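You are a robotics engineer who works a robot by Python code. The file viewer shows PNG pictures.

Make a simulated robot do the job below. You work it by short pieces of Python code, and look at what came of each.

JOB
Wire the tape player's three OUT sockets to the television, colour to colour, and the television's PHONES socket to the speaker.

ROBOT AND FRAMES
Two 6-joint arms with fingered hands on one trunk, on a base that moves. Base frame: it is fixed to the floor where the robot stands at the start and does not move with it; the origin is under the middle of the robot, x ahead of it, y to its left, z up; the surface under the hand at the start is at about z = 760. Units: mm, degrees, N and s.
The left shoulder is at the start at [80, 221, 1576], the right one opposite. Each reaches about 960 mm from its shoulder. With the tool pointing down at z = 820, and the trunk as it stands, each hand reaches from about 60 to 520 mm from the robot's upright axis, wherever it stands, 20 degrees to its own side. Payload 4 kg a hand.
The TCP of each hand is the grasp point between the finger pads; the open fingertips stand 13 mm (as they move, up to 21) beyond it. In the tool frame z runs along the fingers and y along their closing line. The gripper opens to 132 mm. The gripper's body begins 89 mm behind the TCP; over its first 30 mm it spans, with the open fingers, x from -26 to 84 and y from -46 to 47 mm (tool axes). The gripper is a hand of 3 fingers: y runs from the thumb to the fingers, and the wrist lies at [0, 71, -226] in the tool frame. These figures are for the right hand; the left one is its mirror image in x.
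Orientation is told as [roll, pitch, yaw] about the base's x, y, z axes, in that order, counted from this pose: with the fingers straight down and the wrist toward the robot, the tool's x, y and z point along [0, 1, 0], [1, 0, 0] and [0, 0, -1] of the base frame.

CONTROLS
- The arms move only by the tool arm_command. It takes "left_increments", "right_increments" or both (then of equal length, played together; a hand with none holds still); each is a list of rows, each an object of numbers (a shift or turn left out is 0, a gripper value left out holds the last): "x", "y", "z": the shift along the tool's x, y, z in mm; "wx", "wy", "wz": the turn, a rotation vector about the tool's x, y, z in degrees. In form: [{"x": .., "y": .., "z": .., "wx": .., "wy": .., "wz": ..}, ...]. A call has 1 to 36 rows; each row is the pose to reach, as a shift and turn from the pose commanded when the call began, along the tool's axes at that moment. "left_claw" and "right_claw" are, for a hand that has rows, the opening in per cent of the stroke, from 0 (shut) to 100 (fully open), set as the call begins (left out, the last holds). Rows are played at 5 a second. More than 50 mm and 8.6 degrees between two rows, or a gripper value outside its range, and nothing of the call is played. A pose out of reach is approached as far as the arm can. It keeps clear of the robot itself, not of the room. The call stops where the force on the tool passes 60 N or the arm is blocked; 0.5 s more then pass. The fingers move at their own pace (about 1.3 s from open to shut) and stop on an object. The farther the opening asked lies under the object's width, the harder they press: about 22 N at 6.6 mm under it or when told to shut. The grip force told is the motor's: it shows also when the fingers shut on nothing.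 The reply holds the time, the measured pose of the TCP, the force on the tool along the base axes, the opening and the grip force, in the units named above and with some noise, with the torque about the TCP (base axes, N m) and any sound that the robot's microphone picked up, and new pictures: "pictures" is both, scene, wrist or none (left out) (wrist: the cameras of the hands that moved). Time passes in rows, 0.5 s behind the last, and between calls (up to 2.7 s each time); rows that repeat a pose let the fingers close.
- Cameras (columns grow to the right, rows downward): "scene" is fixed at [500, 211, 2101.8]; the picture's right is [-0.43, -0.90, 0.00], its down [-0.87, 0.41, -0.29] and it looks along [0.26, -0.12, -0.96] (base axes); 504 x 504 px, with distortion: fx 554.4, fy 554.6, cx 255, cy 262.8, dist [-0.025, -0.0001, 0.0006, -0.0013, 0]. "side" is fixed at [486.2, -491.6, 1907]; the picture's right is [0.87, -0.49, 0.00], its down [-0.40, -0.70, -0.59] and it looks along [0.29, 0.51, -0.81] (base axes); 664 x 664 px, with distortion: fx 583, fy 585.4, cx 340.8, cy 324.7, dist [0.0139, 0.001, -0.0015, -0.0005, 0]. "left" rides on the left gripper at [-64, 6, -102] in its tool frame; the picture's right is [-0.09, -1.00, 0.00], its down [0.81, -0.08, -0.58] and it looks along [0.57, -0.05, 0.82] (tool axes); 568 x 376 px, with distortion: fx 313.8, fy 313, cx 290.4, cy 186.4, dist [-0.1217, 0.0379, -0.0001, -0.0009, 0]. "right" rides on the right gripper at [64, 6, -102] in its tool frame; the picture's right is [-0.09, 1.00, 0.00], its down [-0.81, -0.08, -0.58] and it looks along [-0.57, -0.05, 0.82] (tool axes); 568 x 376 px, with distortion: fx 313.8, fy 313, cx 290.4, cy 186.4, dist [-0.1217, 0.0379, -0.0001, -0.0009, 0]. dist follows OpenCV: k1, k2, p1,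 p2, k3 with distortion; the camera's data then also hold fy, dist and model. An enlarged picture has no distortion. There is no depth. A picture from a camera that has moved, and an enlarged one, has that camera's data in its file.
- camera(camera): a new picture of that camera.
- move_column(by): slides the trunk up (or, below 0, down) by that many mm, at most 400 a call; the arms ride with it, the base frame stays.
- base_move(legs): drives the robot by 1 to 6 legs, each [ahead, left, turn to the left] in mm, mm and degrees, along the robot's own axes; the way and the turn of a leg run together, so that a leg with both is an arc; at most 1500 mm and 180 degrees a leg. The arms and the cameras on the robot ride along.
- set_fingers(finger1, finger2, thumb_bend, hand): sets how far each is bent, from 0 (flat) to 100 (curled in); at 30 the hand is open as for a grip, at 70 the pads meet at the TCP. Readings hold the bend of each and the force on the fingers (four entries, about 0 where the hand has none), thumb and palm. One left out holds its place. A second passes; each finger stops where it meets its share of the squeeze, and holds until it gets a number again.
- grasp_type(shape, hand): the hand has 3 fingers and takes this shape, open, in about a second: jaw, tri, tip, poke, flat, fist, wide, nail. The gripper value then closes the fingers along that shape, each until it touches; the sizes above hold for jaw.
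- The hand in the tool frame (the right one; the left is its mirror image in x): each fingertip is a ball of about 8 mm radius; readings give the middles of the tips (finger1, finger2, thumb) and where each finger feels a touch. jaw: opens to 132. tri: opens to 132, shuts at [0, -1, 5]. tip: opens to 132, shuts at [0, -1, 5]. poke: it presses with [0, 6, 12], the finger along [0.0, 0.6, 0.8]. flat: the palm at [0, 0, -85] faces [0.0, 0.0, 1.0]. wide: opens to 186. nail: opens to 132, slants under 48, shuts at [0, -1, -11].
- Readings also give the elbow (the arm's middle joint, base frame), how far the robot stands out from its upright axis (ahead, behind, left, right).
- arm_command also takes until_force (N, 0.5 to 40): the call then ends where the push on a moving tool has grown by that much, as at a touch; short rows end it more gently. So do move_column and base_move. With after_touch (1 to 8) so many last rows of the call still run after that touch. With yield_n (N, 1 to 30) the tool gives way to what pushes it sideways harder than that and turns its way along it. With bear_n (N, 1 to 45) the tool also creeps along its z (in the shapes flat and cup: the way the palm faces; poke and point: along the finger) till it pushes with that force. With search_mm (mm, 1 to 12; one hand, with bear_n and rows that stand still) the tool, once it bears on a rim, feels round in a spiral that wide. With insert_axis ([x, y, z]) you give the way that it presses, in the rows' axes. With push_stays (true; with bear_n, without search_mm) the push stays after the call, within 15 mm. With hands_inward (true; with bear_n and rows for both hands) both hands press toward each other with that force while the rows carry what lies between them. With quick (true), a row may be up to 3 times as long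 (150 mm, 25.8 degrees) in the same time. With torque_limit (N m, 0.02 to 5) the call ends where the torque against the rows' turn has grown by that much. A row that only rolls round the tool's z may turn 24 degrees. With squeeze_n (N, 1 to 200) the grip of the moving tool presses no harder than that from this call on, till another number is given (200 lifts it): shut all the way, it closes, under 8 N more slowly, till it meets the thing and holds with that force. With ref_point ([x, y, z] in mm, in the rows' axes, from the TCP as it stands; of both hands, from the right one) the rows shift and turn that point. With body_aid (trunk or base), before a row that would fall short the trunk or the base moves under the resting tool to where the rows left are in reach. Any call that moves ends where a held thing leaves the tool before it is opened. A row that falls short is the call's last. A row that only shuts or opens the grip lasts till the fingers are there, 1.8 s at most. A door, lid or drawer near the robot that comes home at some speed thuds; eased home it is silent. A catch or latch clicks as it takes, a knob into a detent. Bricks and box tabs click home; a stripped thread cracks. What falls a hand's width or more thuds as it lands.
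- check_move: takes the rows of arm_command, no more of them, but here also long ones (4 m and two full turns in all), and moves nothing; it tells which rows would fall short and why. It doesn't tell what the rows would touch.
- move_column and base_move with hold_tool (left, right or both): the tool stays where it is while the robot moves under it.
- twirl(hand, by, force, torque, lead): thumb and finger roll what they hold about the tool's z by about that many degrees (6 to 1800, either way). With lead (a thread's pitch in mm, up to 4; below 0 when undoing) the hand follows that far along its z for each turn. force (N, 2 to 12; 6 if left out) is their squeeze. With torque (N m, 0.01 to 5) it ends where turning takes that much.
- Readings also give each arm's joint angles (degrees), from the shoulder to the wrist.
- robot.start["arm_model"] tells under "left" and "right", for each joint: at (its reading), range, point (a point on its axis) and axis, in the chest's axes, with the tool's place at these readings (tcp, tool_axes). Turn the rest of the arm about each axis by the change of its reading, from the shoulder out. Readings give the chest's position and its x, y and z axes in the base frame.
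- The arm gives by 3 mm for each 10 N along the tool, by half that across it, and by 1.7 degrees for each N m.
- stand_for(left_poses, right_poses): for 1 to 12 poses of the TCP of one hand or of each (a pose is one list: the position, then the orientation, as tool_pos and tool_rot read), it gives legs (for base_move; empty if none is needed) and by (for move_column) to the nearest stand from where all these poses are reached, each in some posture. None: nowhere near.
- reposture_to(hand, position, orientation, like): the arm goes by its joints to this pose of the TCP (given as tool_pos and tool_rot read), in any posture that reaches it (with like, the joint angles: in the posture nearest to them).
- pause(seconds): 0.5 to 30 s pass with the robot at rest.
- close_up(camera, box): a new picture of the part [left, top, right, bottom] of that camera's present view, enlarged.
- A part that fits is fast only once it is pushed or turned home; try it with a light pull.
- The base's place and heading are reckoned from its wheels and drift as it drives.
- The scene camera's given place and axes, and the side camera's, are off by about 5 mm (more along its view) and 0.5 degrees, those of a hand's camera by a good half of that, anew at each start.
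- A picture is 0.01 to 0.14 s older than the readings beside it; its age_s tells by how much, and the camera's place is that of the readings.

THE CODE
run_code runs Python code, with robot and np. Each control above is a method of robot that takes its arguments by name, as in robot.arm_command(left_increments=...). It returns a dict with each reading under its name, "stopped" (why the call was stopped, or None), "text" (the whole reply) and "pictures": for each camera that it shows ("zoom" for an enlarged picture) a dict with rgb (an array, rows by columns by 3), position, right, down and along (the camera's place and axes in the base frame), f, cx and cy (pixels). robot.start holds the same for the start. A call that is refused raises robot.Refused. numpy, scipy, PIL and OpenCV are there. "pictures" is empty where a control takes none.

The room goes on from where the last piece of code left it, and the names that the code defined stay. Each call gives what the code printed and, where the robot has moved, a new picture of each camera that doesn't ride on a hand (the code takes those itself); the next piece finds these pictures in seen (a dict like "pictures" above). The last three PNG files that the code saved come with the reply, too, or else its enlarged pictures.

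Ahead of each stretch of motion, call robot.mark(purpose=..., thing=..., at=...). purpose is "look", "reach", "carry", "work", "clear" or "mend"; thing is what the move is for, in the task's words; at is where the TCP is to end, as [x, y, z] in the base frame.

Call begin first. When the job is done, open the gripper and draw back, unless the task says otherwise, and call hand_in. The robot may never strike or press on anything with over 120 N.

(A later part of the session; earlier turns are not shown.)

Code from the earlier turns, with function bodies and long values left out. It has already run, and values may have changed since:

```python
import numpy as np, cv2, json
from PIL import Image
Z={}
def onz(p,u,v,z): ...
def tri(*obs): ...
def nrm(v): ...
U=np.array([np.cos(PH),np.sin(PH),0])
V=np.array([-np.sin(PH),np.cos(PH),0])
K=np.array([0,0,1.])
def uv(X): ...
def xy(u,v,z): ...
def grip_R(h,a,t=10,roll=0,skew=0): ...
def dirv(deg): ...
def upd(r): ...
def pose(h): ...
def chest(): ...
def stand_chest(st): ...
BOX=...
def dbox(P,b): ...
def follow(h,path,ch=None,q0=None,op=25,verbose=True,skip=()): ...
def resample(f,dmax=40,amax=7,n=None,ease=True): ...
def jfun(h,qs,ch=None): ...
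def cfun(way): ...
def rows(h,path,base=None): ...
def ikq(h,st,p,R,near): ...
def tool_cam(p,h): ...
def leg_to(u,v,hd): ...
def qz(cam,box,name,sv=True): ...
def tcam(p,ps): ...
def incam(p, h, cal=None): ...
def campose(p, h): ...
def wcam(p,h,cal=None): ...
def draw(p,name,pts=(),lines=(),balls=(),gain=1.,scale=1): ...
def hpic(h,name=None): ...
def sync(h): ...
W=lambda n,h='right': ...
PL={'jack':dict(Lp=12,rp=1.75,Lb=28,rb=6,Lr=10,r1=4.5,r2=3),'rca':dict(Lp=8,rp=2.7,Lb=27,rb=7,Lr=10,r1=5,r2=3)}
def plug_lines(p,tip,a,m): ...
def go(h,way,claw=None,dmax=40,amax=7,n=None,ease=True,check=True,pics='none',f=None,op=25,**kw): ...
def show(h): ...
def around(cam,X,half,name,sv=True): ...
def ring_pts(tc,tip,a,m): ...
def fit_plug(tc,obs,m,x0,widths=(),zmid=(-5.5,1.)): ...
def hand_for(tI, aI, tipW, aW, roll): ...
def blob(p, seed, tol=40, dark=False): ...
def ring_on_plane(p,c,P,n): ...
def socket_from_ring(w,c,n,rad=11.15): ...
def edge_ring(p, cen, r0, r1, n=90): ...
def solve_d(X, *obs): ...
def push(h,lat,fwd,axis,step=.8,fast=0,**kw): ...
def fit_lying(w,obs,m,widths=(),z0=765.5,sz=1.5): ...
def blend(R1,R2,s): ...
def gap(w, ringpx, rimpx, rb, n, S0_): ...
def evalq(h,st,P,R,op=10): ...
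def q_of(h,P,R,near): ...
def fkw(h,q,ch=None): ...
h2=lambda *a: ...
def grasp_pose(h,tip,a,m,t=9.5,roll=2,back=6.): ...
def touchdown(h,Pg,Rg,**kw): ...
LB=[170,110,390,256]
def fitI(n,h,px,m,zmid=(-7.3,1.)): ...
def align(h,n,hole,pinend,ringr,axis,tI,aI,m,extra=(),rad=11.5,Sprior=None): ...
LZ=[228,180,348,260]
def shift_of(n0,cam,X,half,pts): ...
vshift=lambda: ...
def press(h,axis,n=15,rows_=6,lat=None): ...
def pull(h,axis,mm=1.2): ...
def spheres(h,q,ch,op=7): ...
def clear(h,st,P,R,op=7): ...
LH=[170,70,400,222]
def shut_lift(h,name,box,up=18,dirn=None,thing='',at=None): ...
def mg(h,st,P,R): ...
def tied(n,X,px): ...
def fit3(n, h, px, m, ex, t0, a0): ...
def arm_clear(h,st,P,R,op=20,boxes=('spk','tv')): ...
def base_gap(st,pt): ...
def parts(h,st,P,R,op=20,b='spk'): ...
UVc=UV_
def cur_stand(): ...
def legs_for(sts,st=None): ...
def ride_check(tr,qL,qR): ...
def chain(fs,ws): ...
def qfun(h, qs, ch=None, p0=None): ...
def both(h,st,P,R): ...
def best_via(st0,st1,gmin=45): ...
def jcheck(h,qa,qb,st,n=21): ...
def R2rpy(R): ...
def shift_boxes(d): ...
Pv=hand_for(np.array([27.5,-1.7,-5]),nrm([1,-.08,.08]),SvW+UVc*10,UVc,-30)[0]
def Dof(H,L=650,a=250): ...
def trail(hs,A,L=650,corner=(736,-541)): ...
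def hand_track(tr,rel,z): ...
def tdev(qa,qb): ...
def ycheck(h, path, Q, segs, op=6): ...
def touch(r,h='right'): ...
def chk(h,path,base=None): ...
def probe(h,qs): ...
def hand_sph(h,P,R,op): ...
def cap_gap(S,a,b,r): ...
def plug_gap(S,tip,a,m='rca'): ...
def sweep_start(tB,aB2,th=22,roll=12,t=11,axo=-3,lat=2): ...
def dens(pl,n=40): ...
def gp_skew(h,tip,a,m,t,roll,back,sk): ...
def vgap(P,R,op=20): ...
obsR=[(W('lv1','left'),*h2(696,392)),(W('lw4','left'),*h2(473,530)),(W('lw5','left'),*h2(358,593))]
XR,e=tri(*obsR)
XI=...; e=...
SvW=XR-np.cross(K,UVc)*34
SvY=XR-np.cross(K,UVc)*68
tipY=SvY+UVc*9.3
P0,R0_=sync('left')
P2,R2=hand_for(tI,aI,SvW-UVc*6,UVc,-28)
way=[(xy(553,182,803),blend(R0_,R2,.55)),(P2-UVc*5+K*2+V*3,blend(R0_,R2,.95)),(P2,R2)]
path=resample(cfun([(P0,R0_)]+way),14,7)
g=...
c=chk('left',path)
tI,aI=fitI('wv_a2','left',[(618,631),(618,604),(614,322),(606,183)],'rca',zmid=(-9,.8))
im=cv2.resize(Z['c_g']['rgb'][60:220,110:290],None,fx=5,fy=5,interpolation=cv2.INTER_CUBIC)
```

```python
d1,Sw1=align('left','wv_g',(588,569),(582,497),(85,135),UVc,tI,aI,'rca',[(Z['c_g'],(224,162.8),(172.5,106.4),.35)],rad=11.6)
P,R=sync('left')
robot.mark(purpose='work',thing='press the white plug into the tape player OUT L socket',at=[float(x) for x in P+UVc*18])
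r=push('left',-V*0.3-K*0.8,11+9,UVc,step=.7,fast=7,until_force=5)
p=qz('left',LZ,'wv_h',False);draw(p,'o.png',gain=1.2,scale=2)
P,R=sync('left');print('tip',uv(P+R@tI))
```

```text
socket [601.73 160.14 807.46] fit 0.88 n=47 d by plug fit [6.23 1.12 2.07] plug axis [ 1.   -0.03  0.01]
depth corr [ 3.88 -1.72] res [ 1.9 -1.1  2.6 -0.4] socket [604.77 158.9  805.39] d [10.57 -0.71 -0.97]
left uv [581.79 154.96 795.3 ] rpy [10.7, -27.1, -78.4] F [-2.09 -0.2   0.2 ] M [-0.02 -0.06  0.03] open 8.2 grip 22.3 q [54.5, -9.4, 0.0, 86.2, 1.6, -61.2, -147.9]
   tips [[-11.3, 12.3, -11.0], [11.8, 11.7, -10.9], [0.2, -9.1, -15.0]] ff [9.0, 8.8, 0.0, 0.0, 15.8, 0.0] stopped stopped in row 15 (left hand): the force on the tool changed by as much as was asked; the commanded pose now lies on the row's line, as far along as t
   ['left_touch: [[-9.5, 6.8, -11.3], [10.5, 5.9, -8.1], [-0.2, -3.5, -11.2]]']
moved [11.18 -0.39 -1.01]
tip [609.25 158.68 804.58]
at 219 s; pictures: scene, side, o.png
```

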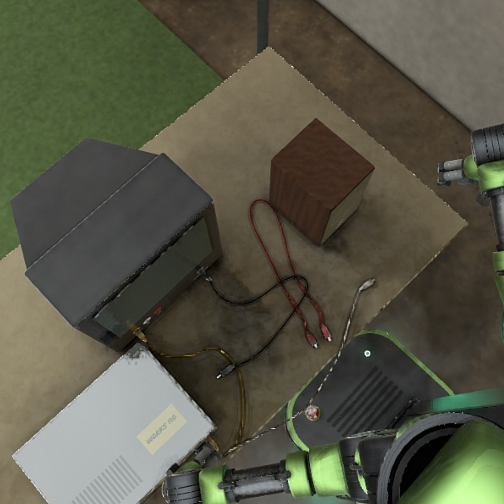

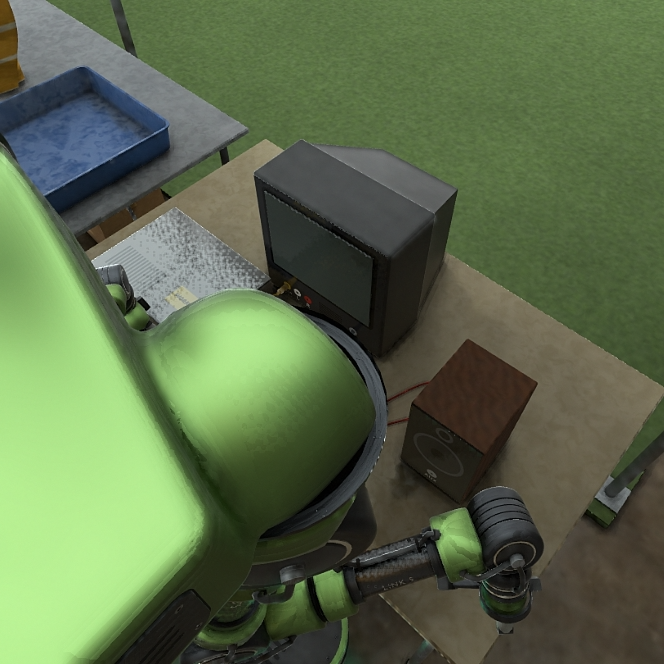

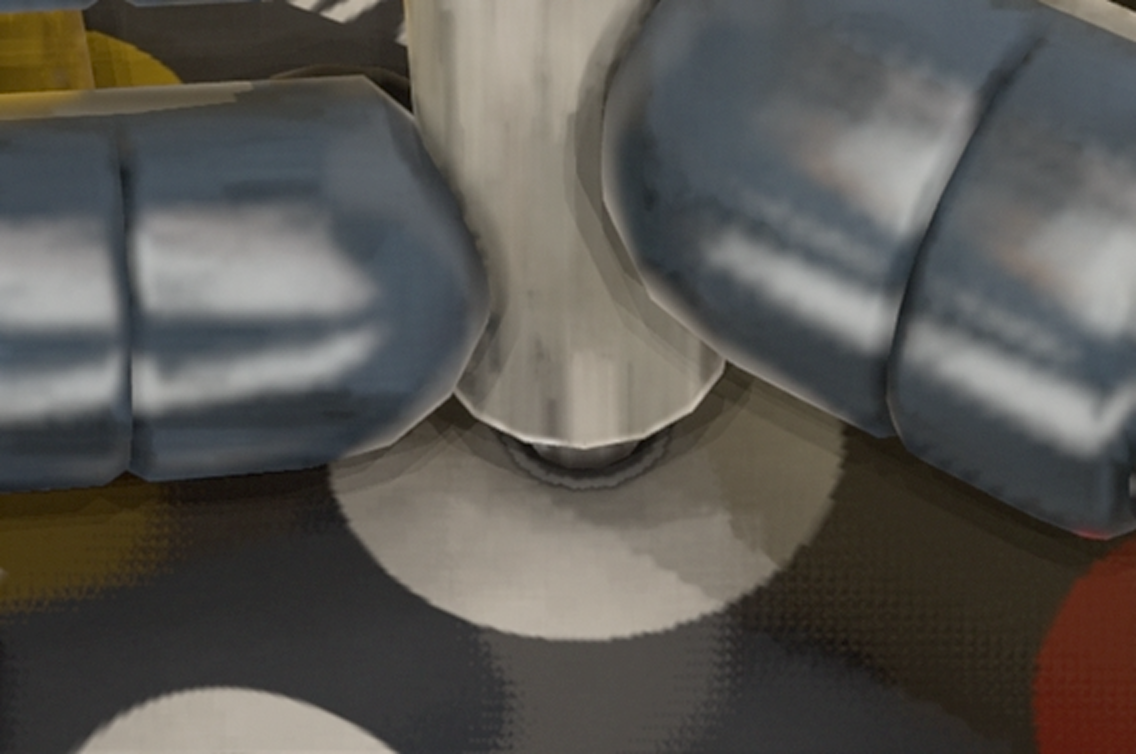

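```python
r=press('left',UVc,16,12)
p=qz('left',LZ,'wv_i',False);draw(p,'o.png',gain=1.2,scale=2)
P,R=sync('left');print('tip',uv(P+R@tI))
```

```text
left uv [587.66 154.42 795.1 ] rpy [10.1, -26.9, -78.3] F [-15.85   1.19   2.3 ] M [-0.01 -0.18  0.02] open 7.9 grip 22.4 q [52.7, -8.7, 0.0, 85.5, 0.4, -61.3, -145.8]
   tips [[-11.3, 12.3, -11.0], [11.8, 11.7, -10.9], [0.3, -8.9, -15.7]] ff [13.0, 9.4, 0.1, 0.0, 18.1, 0.1] stopped 
   ['left_mean force: [-9.79, -2.37, 0.87]', 'left_touch: [[-8.6, 7.9, -10.0], [10.3, 5.8, -8.2], [1.0, -4.4, -12.1]]', 'heard: snap']
tip [616.45 158.83 803.93]
at 221 s; pictures: scene, side, o.png
```

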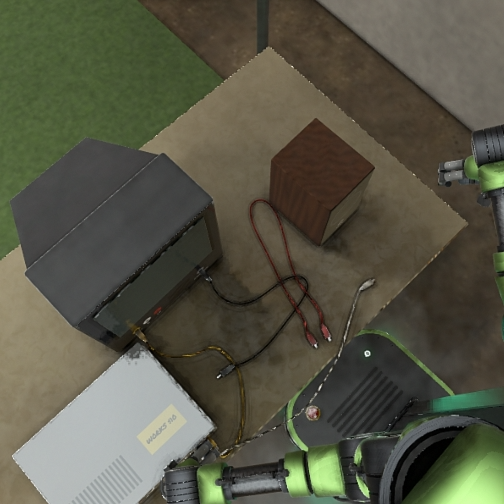

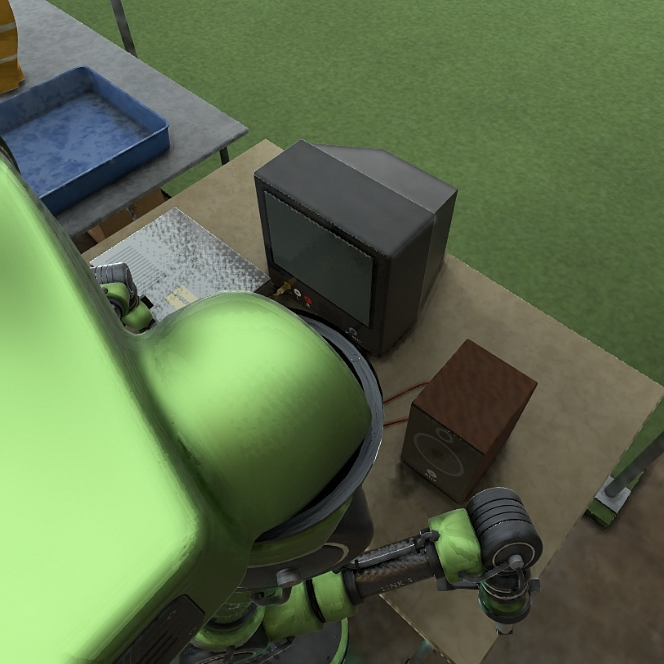

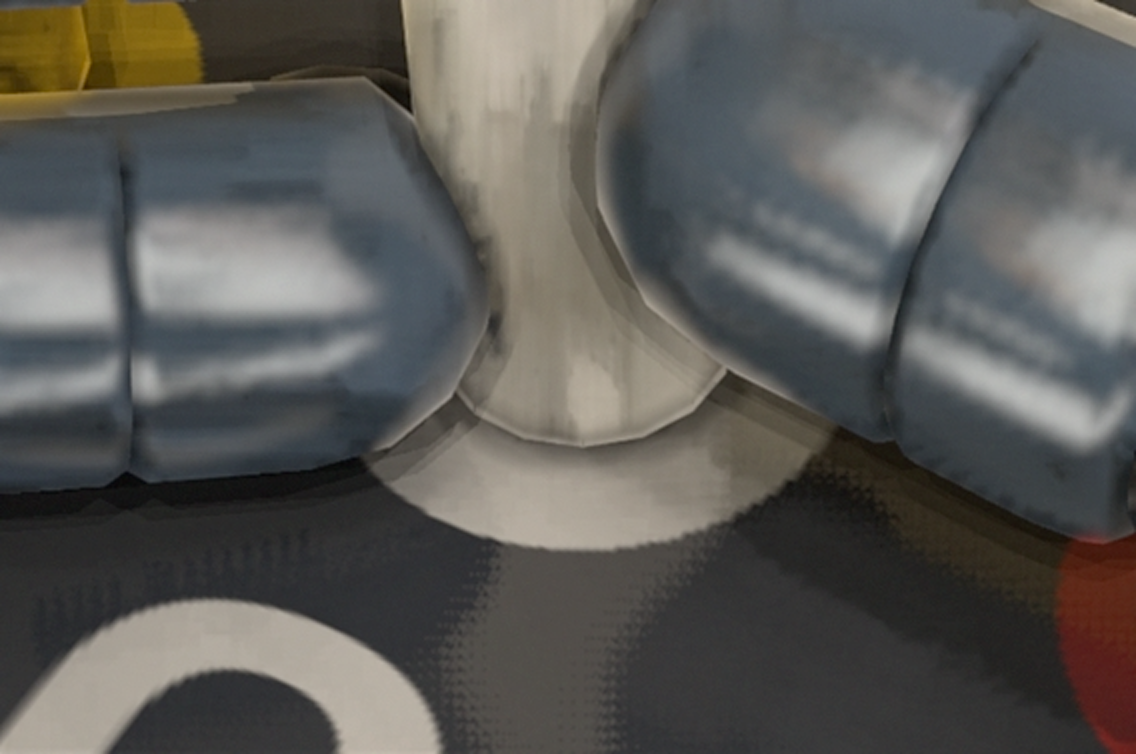

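```python
r=pull('left',UVc,8.5)
P,R=sync('left');print('tip',uv(P+R@tI))
p=qz('left',LZ,'wv_j',False);draw(p,'o.png',gain=1.2,scale=2)
around('scene',xy(595,-410,766),22,'c_wa');qz('scene',[190,250,410,470],'c_a')
```

```text
left uv [587.32 154.97 796.5 ] rpy [10.2, -26.8, -78.2] F [ 2.14 -0.25  0.5 ] M [-0.04  0.04  0.01] open 7.9 grip 22.0 q [53.4, -9.0, 0.0, 86.0, 0.8, -61.2, -146.5]
   tips [[-11.3, 12.3, -11.0], [11.8, 11.7, -10.9], [0.3, -8.9, -15.7]] ff [8.5, 9.5, 0.0, 0.1, 16.1, 0.0] stopped 
   ['left_mean force: [0.19, 0.45, 0.19]', 'left_touch: [[-9.8, 7.5, -10.4], [9.8, 6.0, -7.7], [1.2, -3.4, -12.5]]']
mean uv [0.33 0.36 0.19]
tip [615.79 158.55 804.84]
at 222 s; pictures: scene, side, o.png, c_wa.png, c_a.png
```

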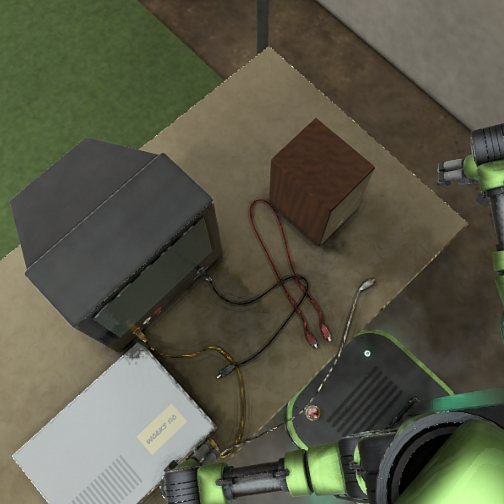

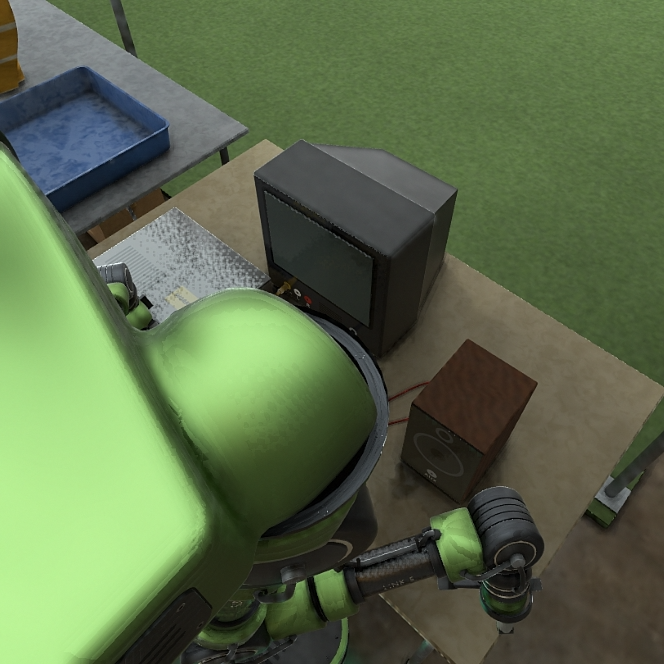

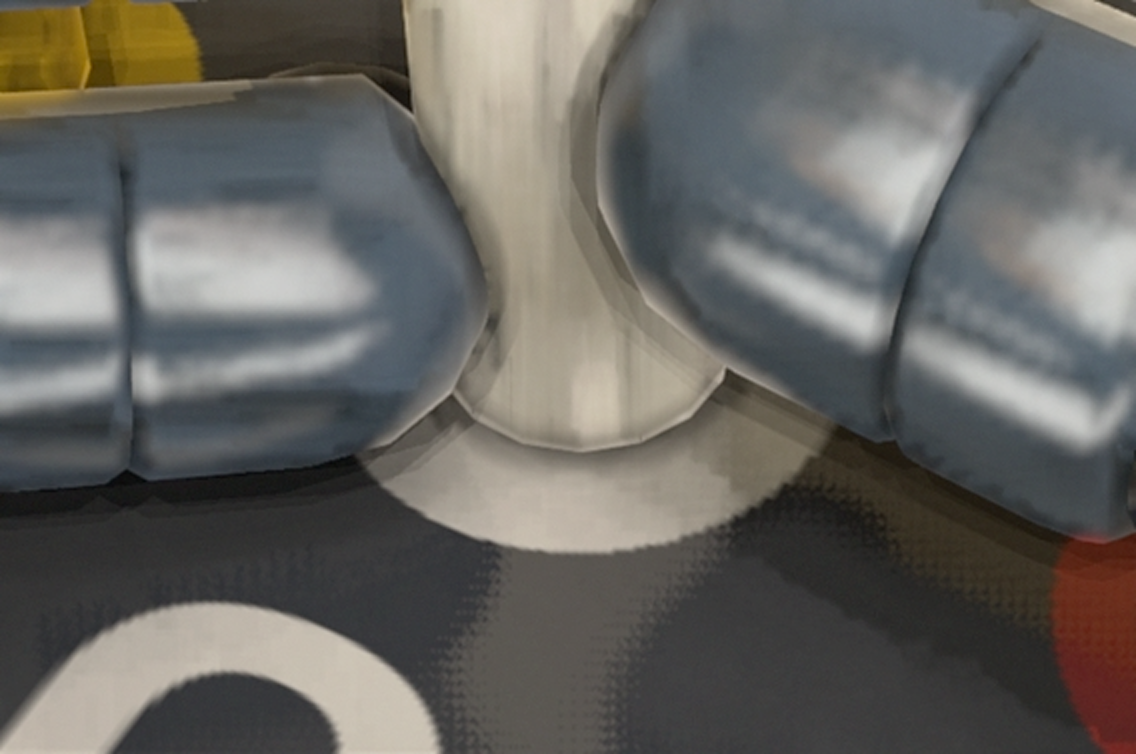

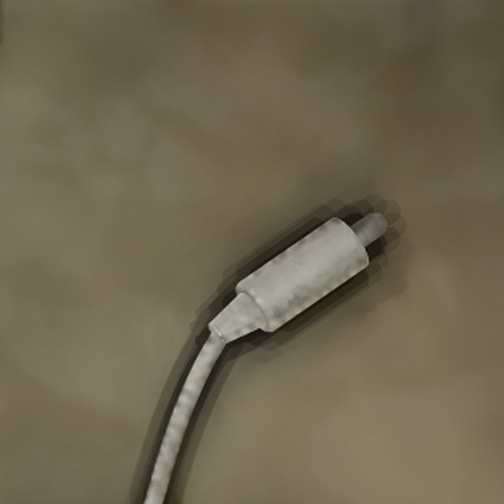

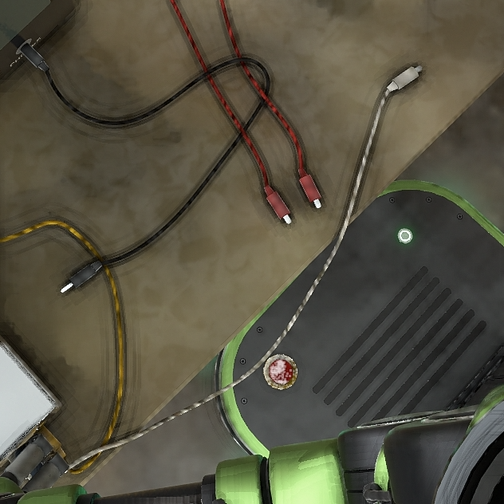

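```python
p=around('scene',xy(725,-275,763),26,'c_x',False);draw(p,'o.png',gain=1.7,scale=2)
cw=Z['c_wa'];OFFc=SvW+UVc*0.8-onz(Z['c_g'],172.5,106.4,810);OFFc[2]=0;print('offset scene->arm at the tape player',uv(OFFc))
tA=onz(cw,385,219,771.3);rA=onz(cw,215,333,771.3);aA=nrm(tA-rA);tA=tA+OFFc-K*5;print(uv(tA),np.degrees(np.arctan2(aA[1],aA[0]))-20,np.linalg.norm(tA+K*5-OFFc-rA))
Pg,Rg=grasp_pose('left',tA,aA,PL['rca'],10,2.5,6)
for dz in(-58,-120,-187): print(dz,both('left',(*cur_stand()[:3],dz),Pg,Rg)[0])
for dz in(-150,-187,-220): print(dz,clear('left',(*cur_stand()[:3],dz),*hand_for(tI,aI,xy(906,38,806),U,45)))
```

```text
offset scene->arm at the tape player [-0.1   5.48  0.  ]
[ 578.89 -428.54  766.3 ] -101.73752017021671 46.08252049134645
-58 ([-62, 0, 68, -35, -42, -105], 45)
-120 ([-62, -4, 84, -29, -52, -114], 45)
-187 ([-62, -6, 97, -25, -62, -120], 45)
-150 [-14  30  28 -84 -91 -57] m23 {'tv': 'wrist -2', 'vcr': 'finger 33', 'phones': 'wrist 40', 'table': 'finger 20'}
-187 [-14  23  47 -84 -92 -69] m22 {'tv': 'palm -1', 'vcr': 'finger 33', 'phones': 'wrist 38', 'table': 'finger 20'}
-220 [-14  20  58 -84 -93 -77] m21 {'tv': 'palm -1', 'vcr': 'finger 33', 'phones': 'wrist 37', 'table': 'finger 20'}
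at 222 s; pictures: o.png
```

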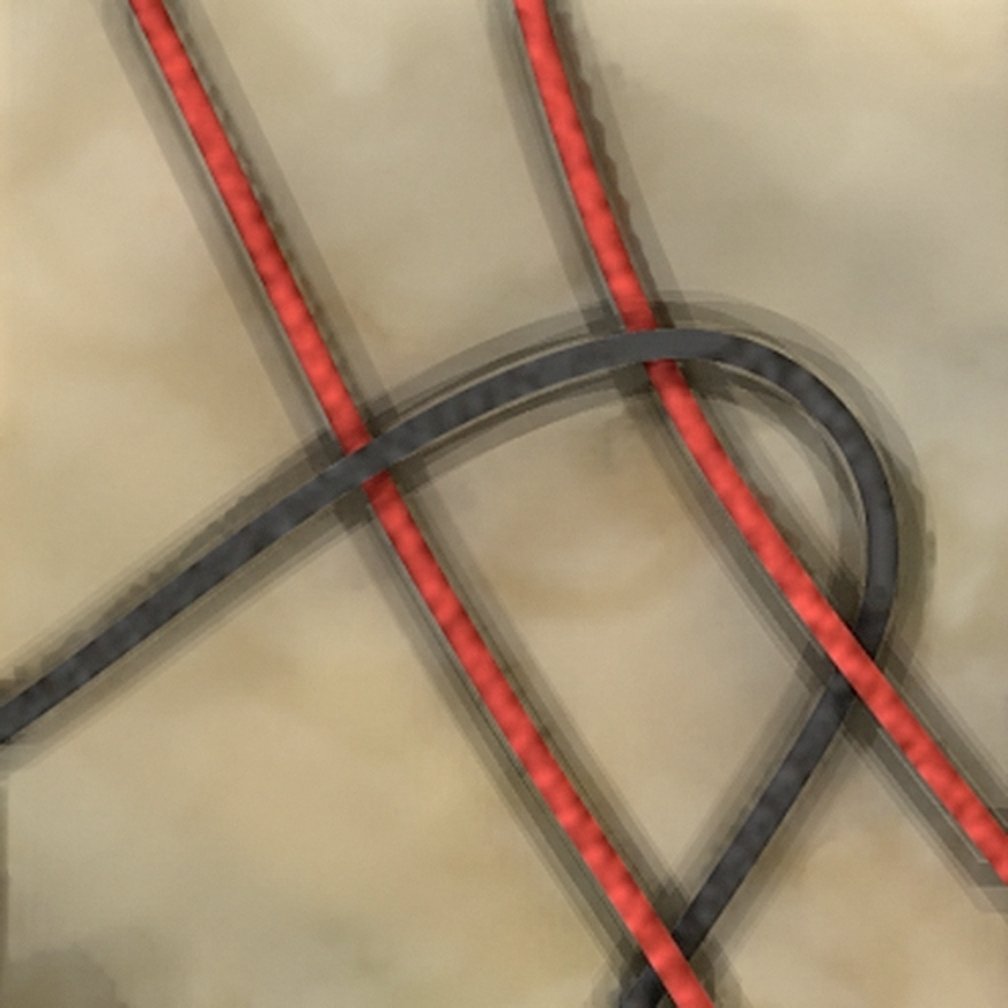

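```python
P0,R0_=sync('left');z_=R0_[:,2]
Ph=Pg+K*(30+128);Rh=Rg
def away(P0,R0_):
    z_=R0_[:,2]
    return [(P0-z_*13,R0_),(P0-z_*45-UVc*14,R0_),(xy(590,110,915),grip_R('left',dirv(-10),10,-12)),(xy(625,-130,935),grip_R('left',dirv(-45),10,-3)),(Ph,Rh)]
path=resample(cfun([(P0,R0_)]+away(P0,R0_)),42,7.5);Q=follow('left',path,op=20);print(chk('left',path));print(Q[:,:2].round().tolist());print([uv(p[0]).round().tolist() for p in path])
```

```text
left 19 rows; joint margin 22 at row 1 min|q6| 64 end [ -62.   -6.  102.  -25.  -67. -122.] {'vcr:tip': (3, 0), 'vcr:finger': (5, 0), 'table:tip': (51, 0), 'table:finger': (50, 0)}
left hand would fall short: row 5, 6, 7, 8, 9, 10, 11, 12, 13, 14, 15, 16, 17, 18, 19 (row 5: the arm would meet the robot's body; short by 28.0 mm and 4.0 degrees; another posture of the arm reaches the last pose; with body_aid the robot looks for a place fro
[[55.0, -9.0], [57.0, -11.0], [51.0, -17.0], [43.0, -22.0], [33.0, -26.0], [22.0, -28.0], [11.0, -30.0], [-1.0, -30.0], [-13.0, -29.0], [-24.0, -27.0], [-32.0, -26.0], [-38.0, -24.0], [-43.0, -21.0], [-48.0, -19.0], [-52.0, -16.0], [-56.0, -13.0], [-59.0, -9.0], [-61.0, -7.0], [-62.0, -6.0]]
[[583.0, 166.0, 815.0], [571.0, 174.0, 848.0], [578.0, 153.0, 882.0], [586.0, 123.0, 909.0], [596.0, 87.0, 920.0], [605.0, 47.0, 925.0], [613.0, 7.0, 929.0], [619.0, -34.0, 932.0], [624.0, -74.0, 934.0], [625.0, -116.0, 935.0], [624.0, -152.0, 935.0], [621.0, -187.0, 934.0], [618.0, -222.0, 933.0], [614.0, -257.0, 931.0], [608.0, -293.0, 929.0], [602.0, -329.0, 926.0], [594.0, -365.0, 922.0], [587.0, -390.0, 919.0], [583.0, -403.0, 917.0]]
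at 222 s; pictures: scene, side
```

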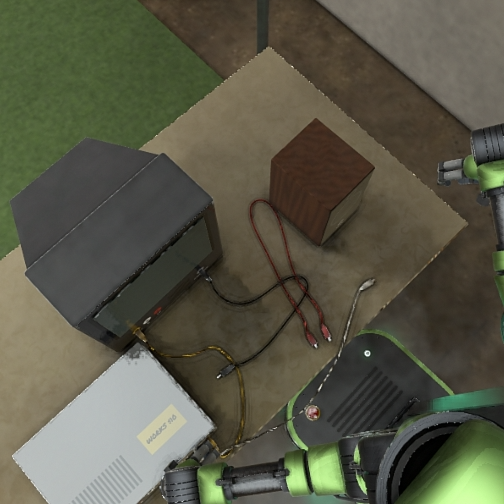

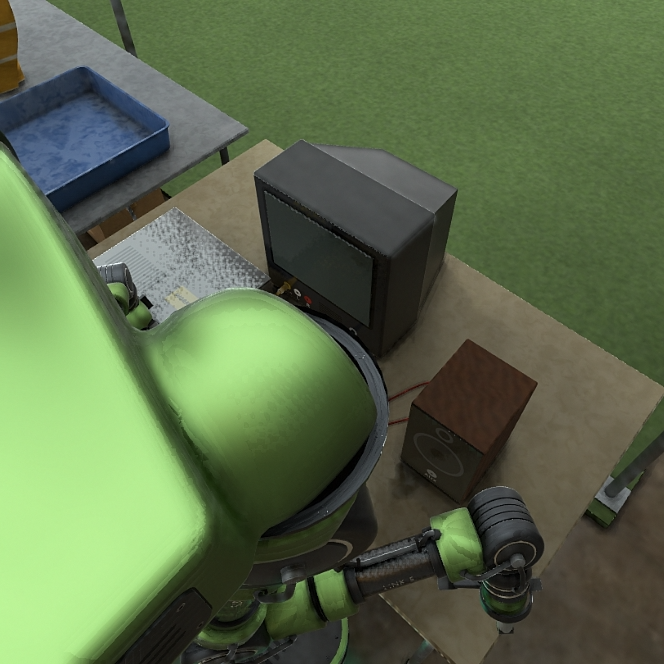

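```python
def away(P0,R0_):
    z_=R0_[:,2]
    return [(P0-z_*13,R0_),(P0-z_*48-UVc*12,R0_),(xy(612,160,905),grip_R('left',dirv(-6),6,-24)),(xy(685,20,925),grip_R('left',dirv(-28),6,-14)),(xy(680,-190,925),grip_R('left',dirv(-62),8,-6)),(Ph,Rh)]
path=resample(cfun([(P0,R0_)]+away(P0,R0_)),44,7.5);Q=follow('left',path,op=20);c=chk('left',path);print(c);print(Q[:,:2].round().tolist());print([uv(p[0]).round().tolist() for p in path])
Pu=np.array([uv(p[0]) for p in path]);print([round(float((dbox(uv(S[:,:3]),BOX['vcr'])-S[:,3]).min())) for S in [hand_sph('left',*p,20) for p in path[:9]]])
```

```text
left 19 rows; joint margin 22 at row 1 min|q6| 65 end [ -62.   -6.  102.  -25.  -67. -122.] {'vcr:tip': (3, 0), 'vcr:finger': (5, 0), 'table:tip': (52, 0), 'table:finger': (51, 0)}
every row is in reach
[[55.0, -9.0], [57.0, -9.0], [51.0, -10.0], [44.0, -9.0], [35.0, -10.0], [27.0, -12.0], [17.0, -13.0], [9.0, -14.0], [1.0, -14.0], [-8.0, -15.0], [-16.0, -15.0], [-24.0, -14.0], [-32.0, -14.0], [-39.0, -13.0], [-45.0, -12.0], [-51.0, -10.0], [-57.0, -8.0], [-60.0, -6.0], [-62.0, -6.0]]
[[583.0, 167.0, 815.0], [574.0, 177.0, 852.0], [594.0, 168.0, 888.0], [622.0, 153.0, 909.0], [646.0, 119.0, 917.0], [665.0, 81.0, 922.0], [680.0, 41.0, 925.0], [688.0, 1.0, 925.0], [693.0, -41.0, 925.0], [696.0, -84.0, 925.0], [694.0, -127.0, 925.0], [686.0, -169.0, 925.0], [673.0, -209.0, 925.0], [659.0, -248.0, 924.0], [643.0, -287.0, 923.0], [625.0, -326.0, 921.0], [606.0, -364.0, 919.0], [591.0, -390.0, 918.0], [583.0, -403.0, 917.0]]
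[3, 16, 28, 49, 58, 63, 71, 87, 115]
at 222 s; pictures: scene, side
```

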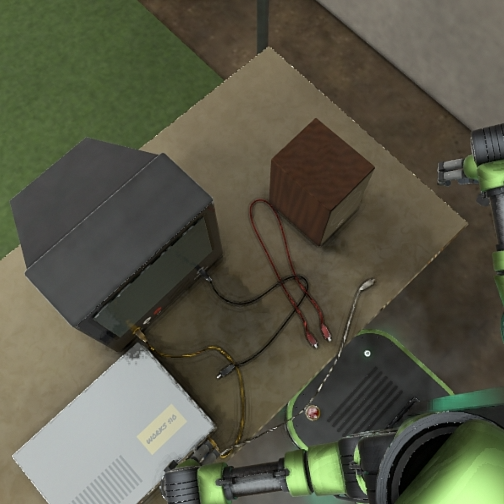

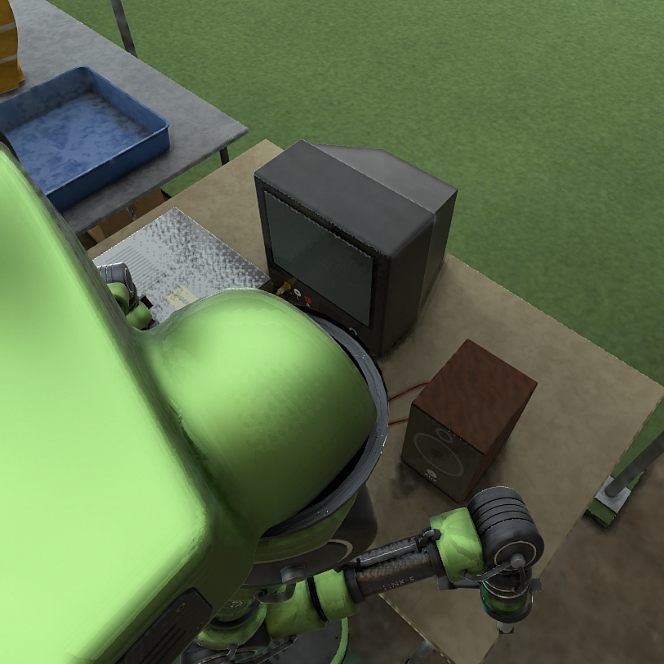

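```python
robot.mark(purpose='clear',thing='white plug in the tape player OUT L socket',at=[float(x) for x in P0-z_*48])
r=upd(robot.arm_command(left_increments=[{}],left_claw=15));show('left')
P0,R0_=sync('left')
robot.mark(purpose='reach',thing='other white plug',at=[float(x) for x in Pg])
r=go('left',away(P0,R0_),dmax=44,amax=7.5,check=False)
if np.linalg.norm(pose('left')[0]-Ph)<8:
    r=upd(robot.move_column(by=-128));show('left');print(cur_stand())
    p=qz('left',LH,'wa_h',False);draw(p,'o.png',gain=1.1,scale=2)
around('scene',xy(580,140,800),26,'c_b')
```

```text
left uv [585.42 153.53 794.8 ] rpy [10.2, -27.0, -78.1] F [0.92 0.2  0.2 ] M [ 0.02 -0.02  0.  ] open 20.2 grip 0.1 q [53.5, -9.1, 0.0, 86.0, 0.7, -61.2, -146.5]
   tips [[-11.7, 19.0, -10.7], [12.5, 17.9, -11.4], [0.0, -20.4, -11.9]] ff [0.0, 0.0, 0.1, 0.0, 0.1, 0.0] stopped 
left uv [ 583.92 -404.93  918.4 ] rpy [10.0, -2.2, -171.6] F [ 0.18  0.79 -1.1 ] M [ 0.01 -0.04  0.  ] open 19.8 grip 0.1 q [-63.1, -5.7, 0.0, 102.7, -25.5, -67.1, -121.3]
   tips [[-11.7, 19.0, -10.7], [12.5, 17.9, -11.4], [0.2, -19.7, -11.8]] ff [0.1, 0.1, 0.1, 0.1, 0.0, 0.0] stopped 
   []
left uv [ 584.43 -404.69  791.1 ] rpy [10.1, -2.2, -171.6] F [-0.06  0.13 -0.1 ] M [-0.02  0.02  0.01] open 19.8 grip 0.0 q [-63.0, -5.7, 0.0, 102.8, -25.4, -67.1, -121.4]
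   tips [[-11.7, 19.0, -10.7], [12.5, 17.9, -11.4], [0.2, -19.7, -11.8]] ff [0.0, 0.1, 0.0, 0.0, 0.0, 0.1] stopped 
(np.float64(291.93180064122174), np.float64(-268.3287606172212), 0.1999999999999993, -188.0)
at 230 s; pictures: scene, side, o.png, c_b.png
```

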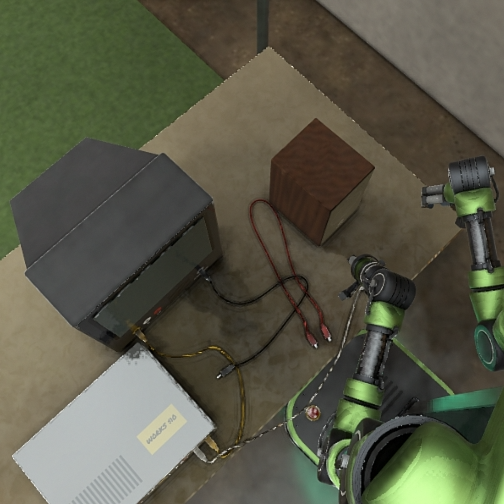

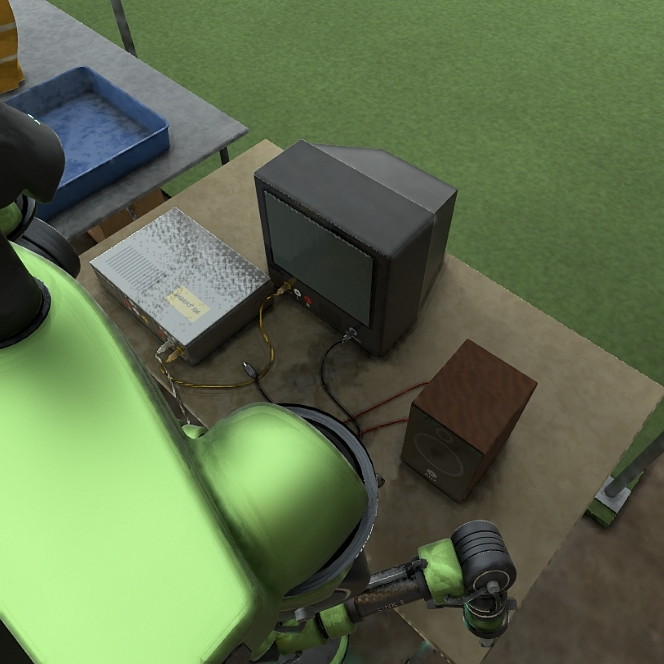

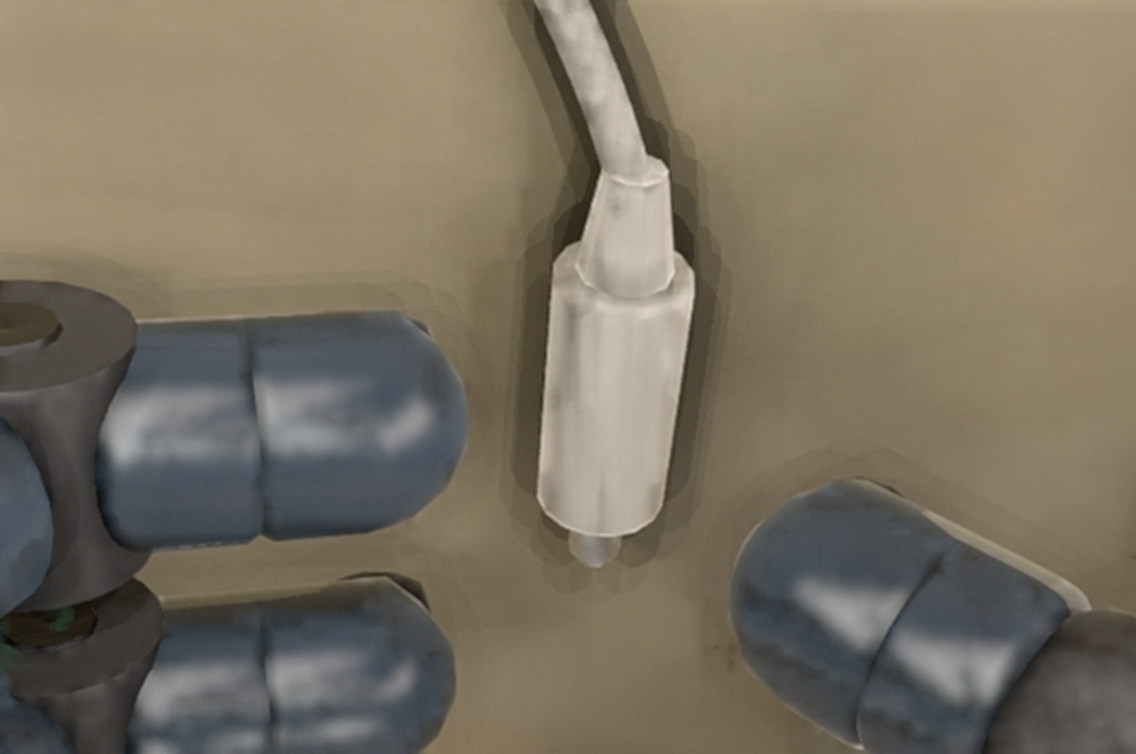

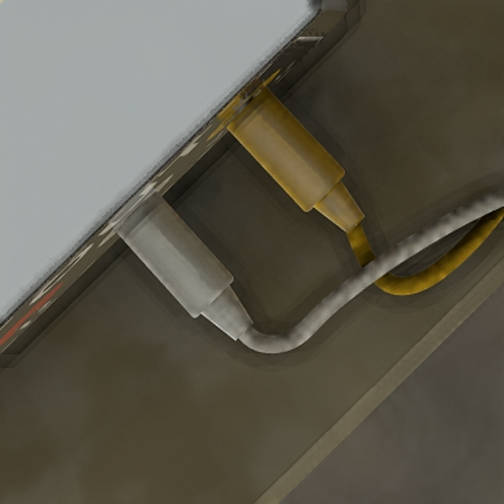

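```python
tA,aA=fit_lying(W('wa_h','left'),[h2(593,568),h2(598,536),h2(625,297),h2(634,185)],PL['rca'],z0=766.3,sz=.7)
Pg,Rg=grasp_pose('left',tA,aA,PL['rca'],11,2,5.8)
touchdown('left',Pg,Rg)
p=qz('left',LB,'wa_d',False);draw(incam(p,'left'),'o.png',gain=1.1,scale=2)
```

```text
tip [ 580.74 -434.9   766.93] dir -100.7 res [ 0.3 -0.2 -0.1 -1.3 -0.6  0.1  0.3  0.9  0.9]
left uv [ 582.11 -409.91  761.6 ] rpy [10.9, -2.2, -171.1] F [-0.2  -0.25  0.  ] M [0.   0.04 0.  ] open 20.0 grip 0.0 q [-63.1, -5.4, 0.0, 97.2, -26.4, -62.0, -117.7]
   tips [[-11.7, 19.0, -10.7], [12.5, 17.9, -11.4], [0.2, -19.7, -11.8]] ff [0.0, 0.0, 0.0, 0.0, 0.6, 0.0] stopped stopped in row 11 (left hand): the force on the tool changed by as much as was asked; the commanded pose now lies on the row's line, as far along as t
   ['left_touch: [-, -, [-5.1, -17.1, -1.5]]']
left uv [ 581.69 -410.19  761.3 ] rpy [10.9, -2.1, -171.0] F [0.27 1.61 6.  ] M [ 0.04 -0.07  0.  ] open 20.8 grip 0.0 q [-63.3, -5.4, 0.0, 97.1, -26.6, -61.9, -117.4]
   tips [[-11.7, 19.0, -10.7], [12.5, 17.9, -11.4], [0.2, -19.7, -11.8]] ff [0.5, 0.0, 0.1, 0.0, 4.8, 0.0] stopped 
   ['left_mean force: [-0.11, 0.59, 2.3]', 'left_touch: [[-16.4, 12.8, -2.6], -, [-4.8, -18.2, -2.5]]']
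[ 584.09 -407.87  759.56]
at 233 s; pictures: scene, side, o.png
```

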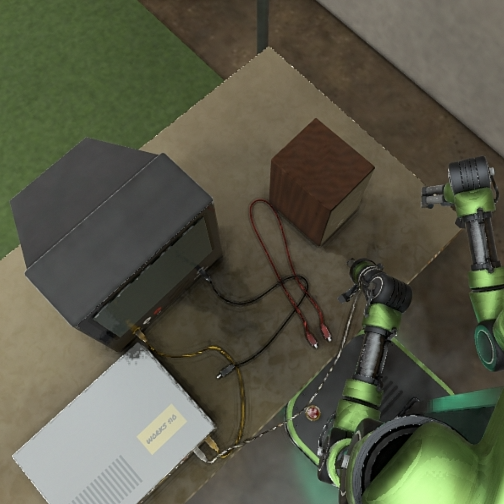

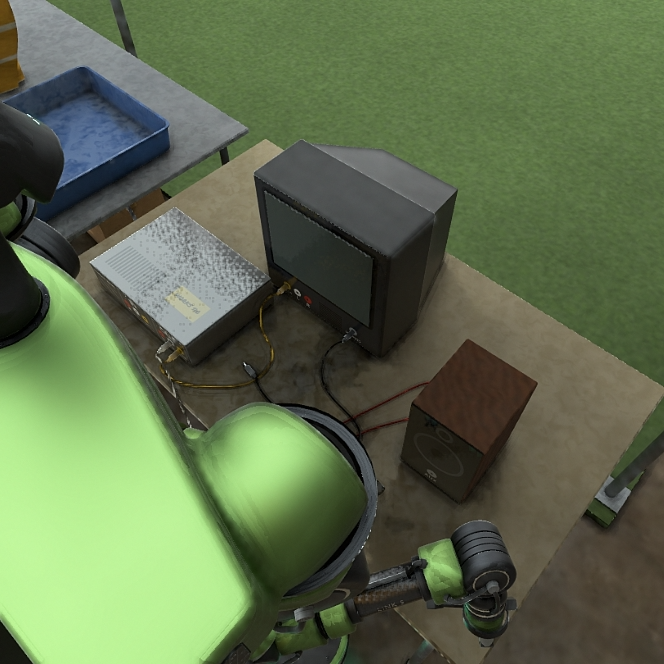

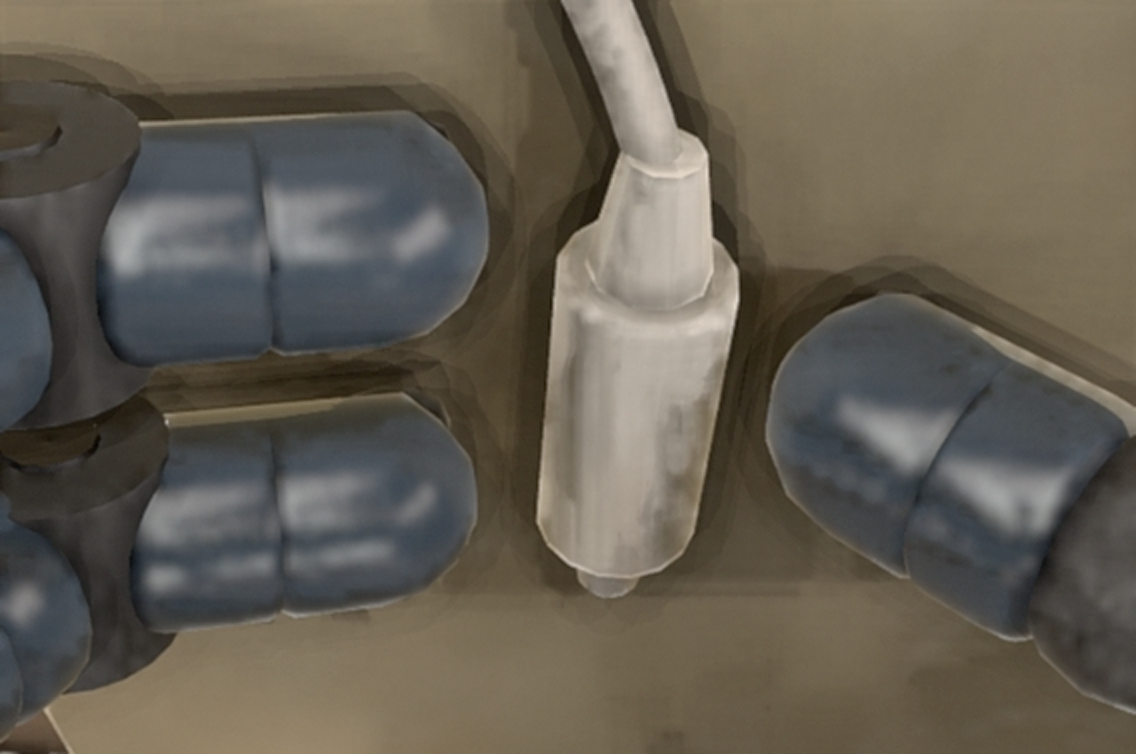

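```python
t_,a_=fitI('wa_d','left',[(607,598),(613,577),(651,311),(664,178)],'rca',zmid=(-7.5,1.))
shut_lift('left','wa_g',LB,up=20,dirn=V*4+U*2,thing='white plug to the television L socket',at=hand_for(tI,aI,xy(906,38,806),U,45)[0])
```

```text
tip [26.88 -1.2  -3.18] nose-down 10.4 yaw -0.2 mid [ 0.   -1.12 -8.12] res [ 0.7  0.9 -0.3 -1.1 -1.2 -0.5  0.8  0.6 -0.6]
   front finger 5.8 behind the face; rear finger 2.8 beyond the rim
left uv [ 582.77 -409.84  759.1 ] rpy [10.9, -2.2, -171.0] F [ 0.05 -0.44  2.6 ] M [ 0.01  0.02 -0.01] open 9.0 grip 5.2 q [-63.2, -5.4, 0.0, 96.9, -26.5, -61.8, -117.4]
   tips [[-11.7, 11.6, -10.2], [12.3, 11.1, -10.7], [-0.3, -13.5, -13.2]] ff [2.6, 1.6, 0.1, 0.0, 4.8, 0.0] stopped 
   ['left_mean force: [0.27, 0.18, 3.96]', 'left_touch: [[-9.2, 6.0, -9.0], [11.1, 5.8, -7.5], [-0.9, -7.0, -8.5]]']
weak grip; not lifted
at 234 s; pictures: scene, side, o.png
```

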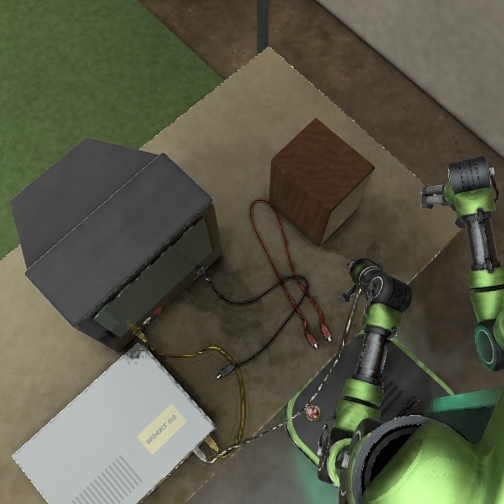

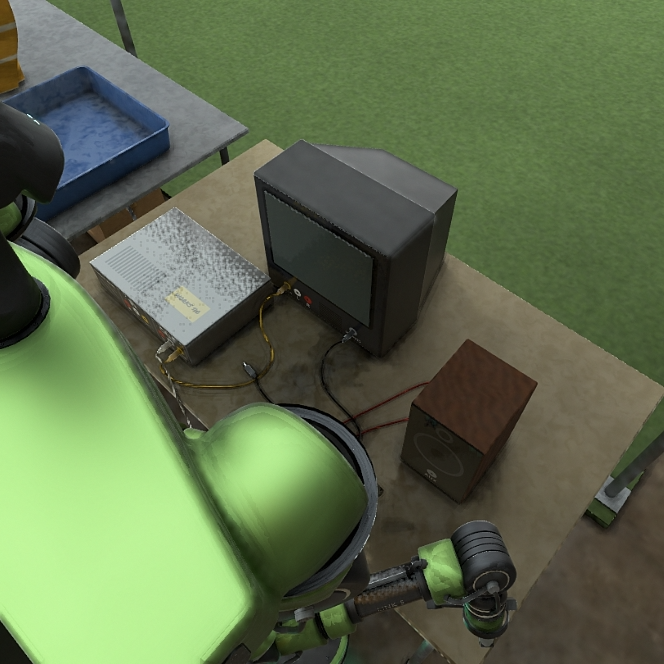

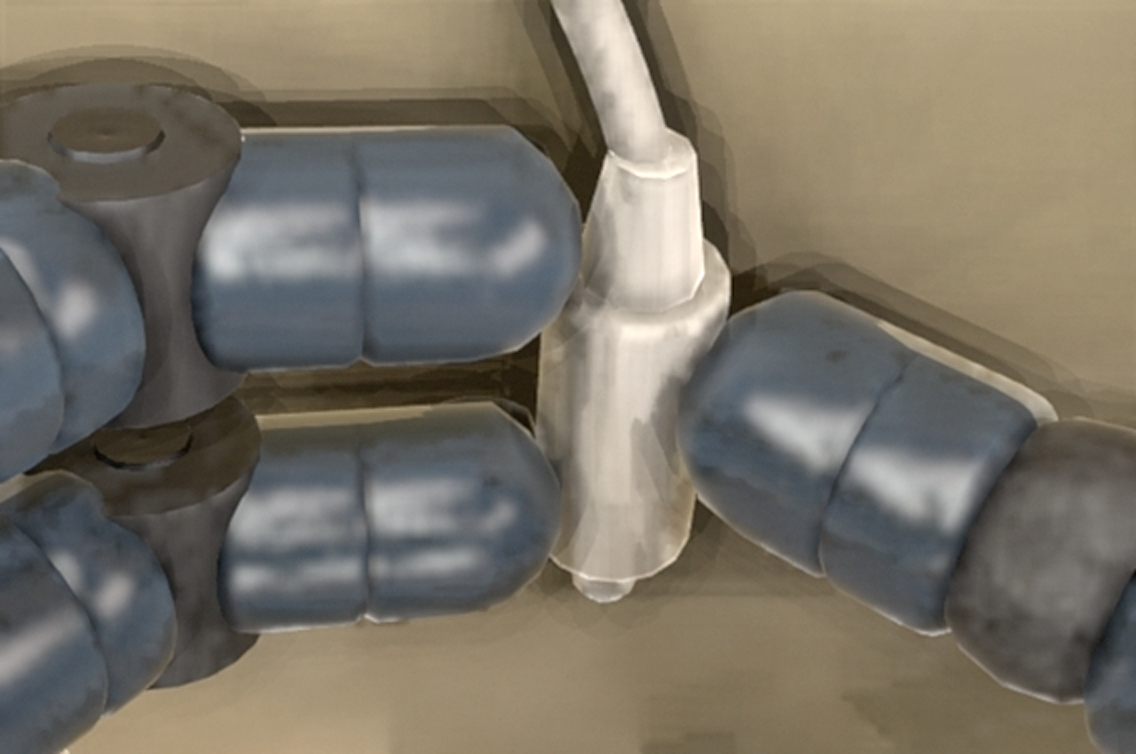

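```python
shut_lift('left','wa_g',LB,up=20,dirn=V*4+U*2,thing='white plug to the television L socket',at=hand_for(tI,aI,xy(906,38,806),U,45)[0])
```

```text
left uv [ 582.87 -409.87  758.8 ] rpy [10.9, -2.2, -171.0] F [ 1.01 -0.15  3.  ] M [ 0.03 -0.02  0.02] open 9.5 grip 4.8 q [-63.2, -5.3, 0.0, 96.8, -26.6, -61.8, -117.4]
   tips [[-12.3, 12.1, -12.2], [12.3, 11.1, -10.7], [-0.4, -12.5, -13.0]] ff [2.9, 1.9, 0.0, 0.0, 5.8, 0.0] stopped 
   ['left_mean force: [0.27, -0.38, 3.82]', 'left_touch: [[-11.0, 5.5, -8.4], [11.0, 6.3, -7.8], [-1.5, -7.1, -8.0]]']
weak grip; not lifted
at 236 s; pictures: scene, side, o.png
```

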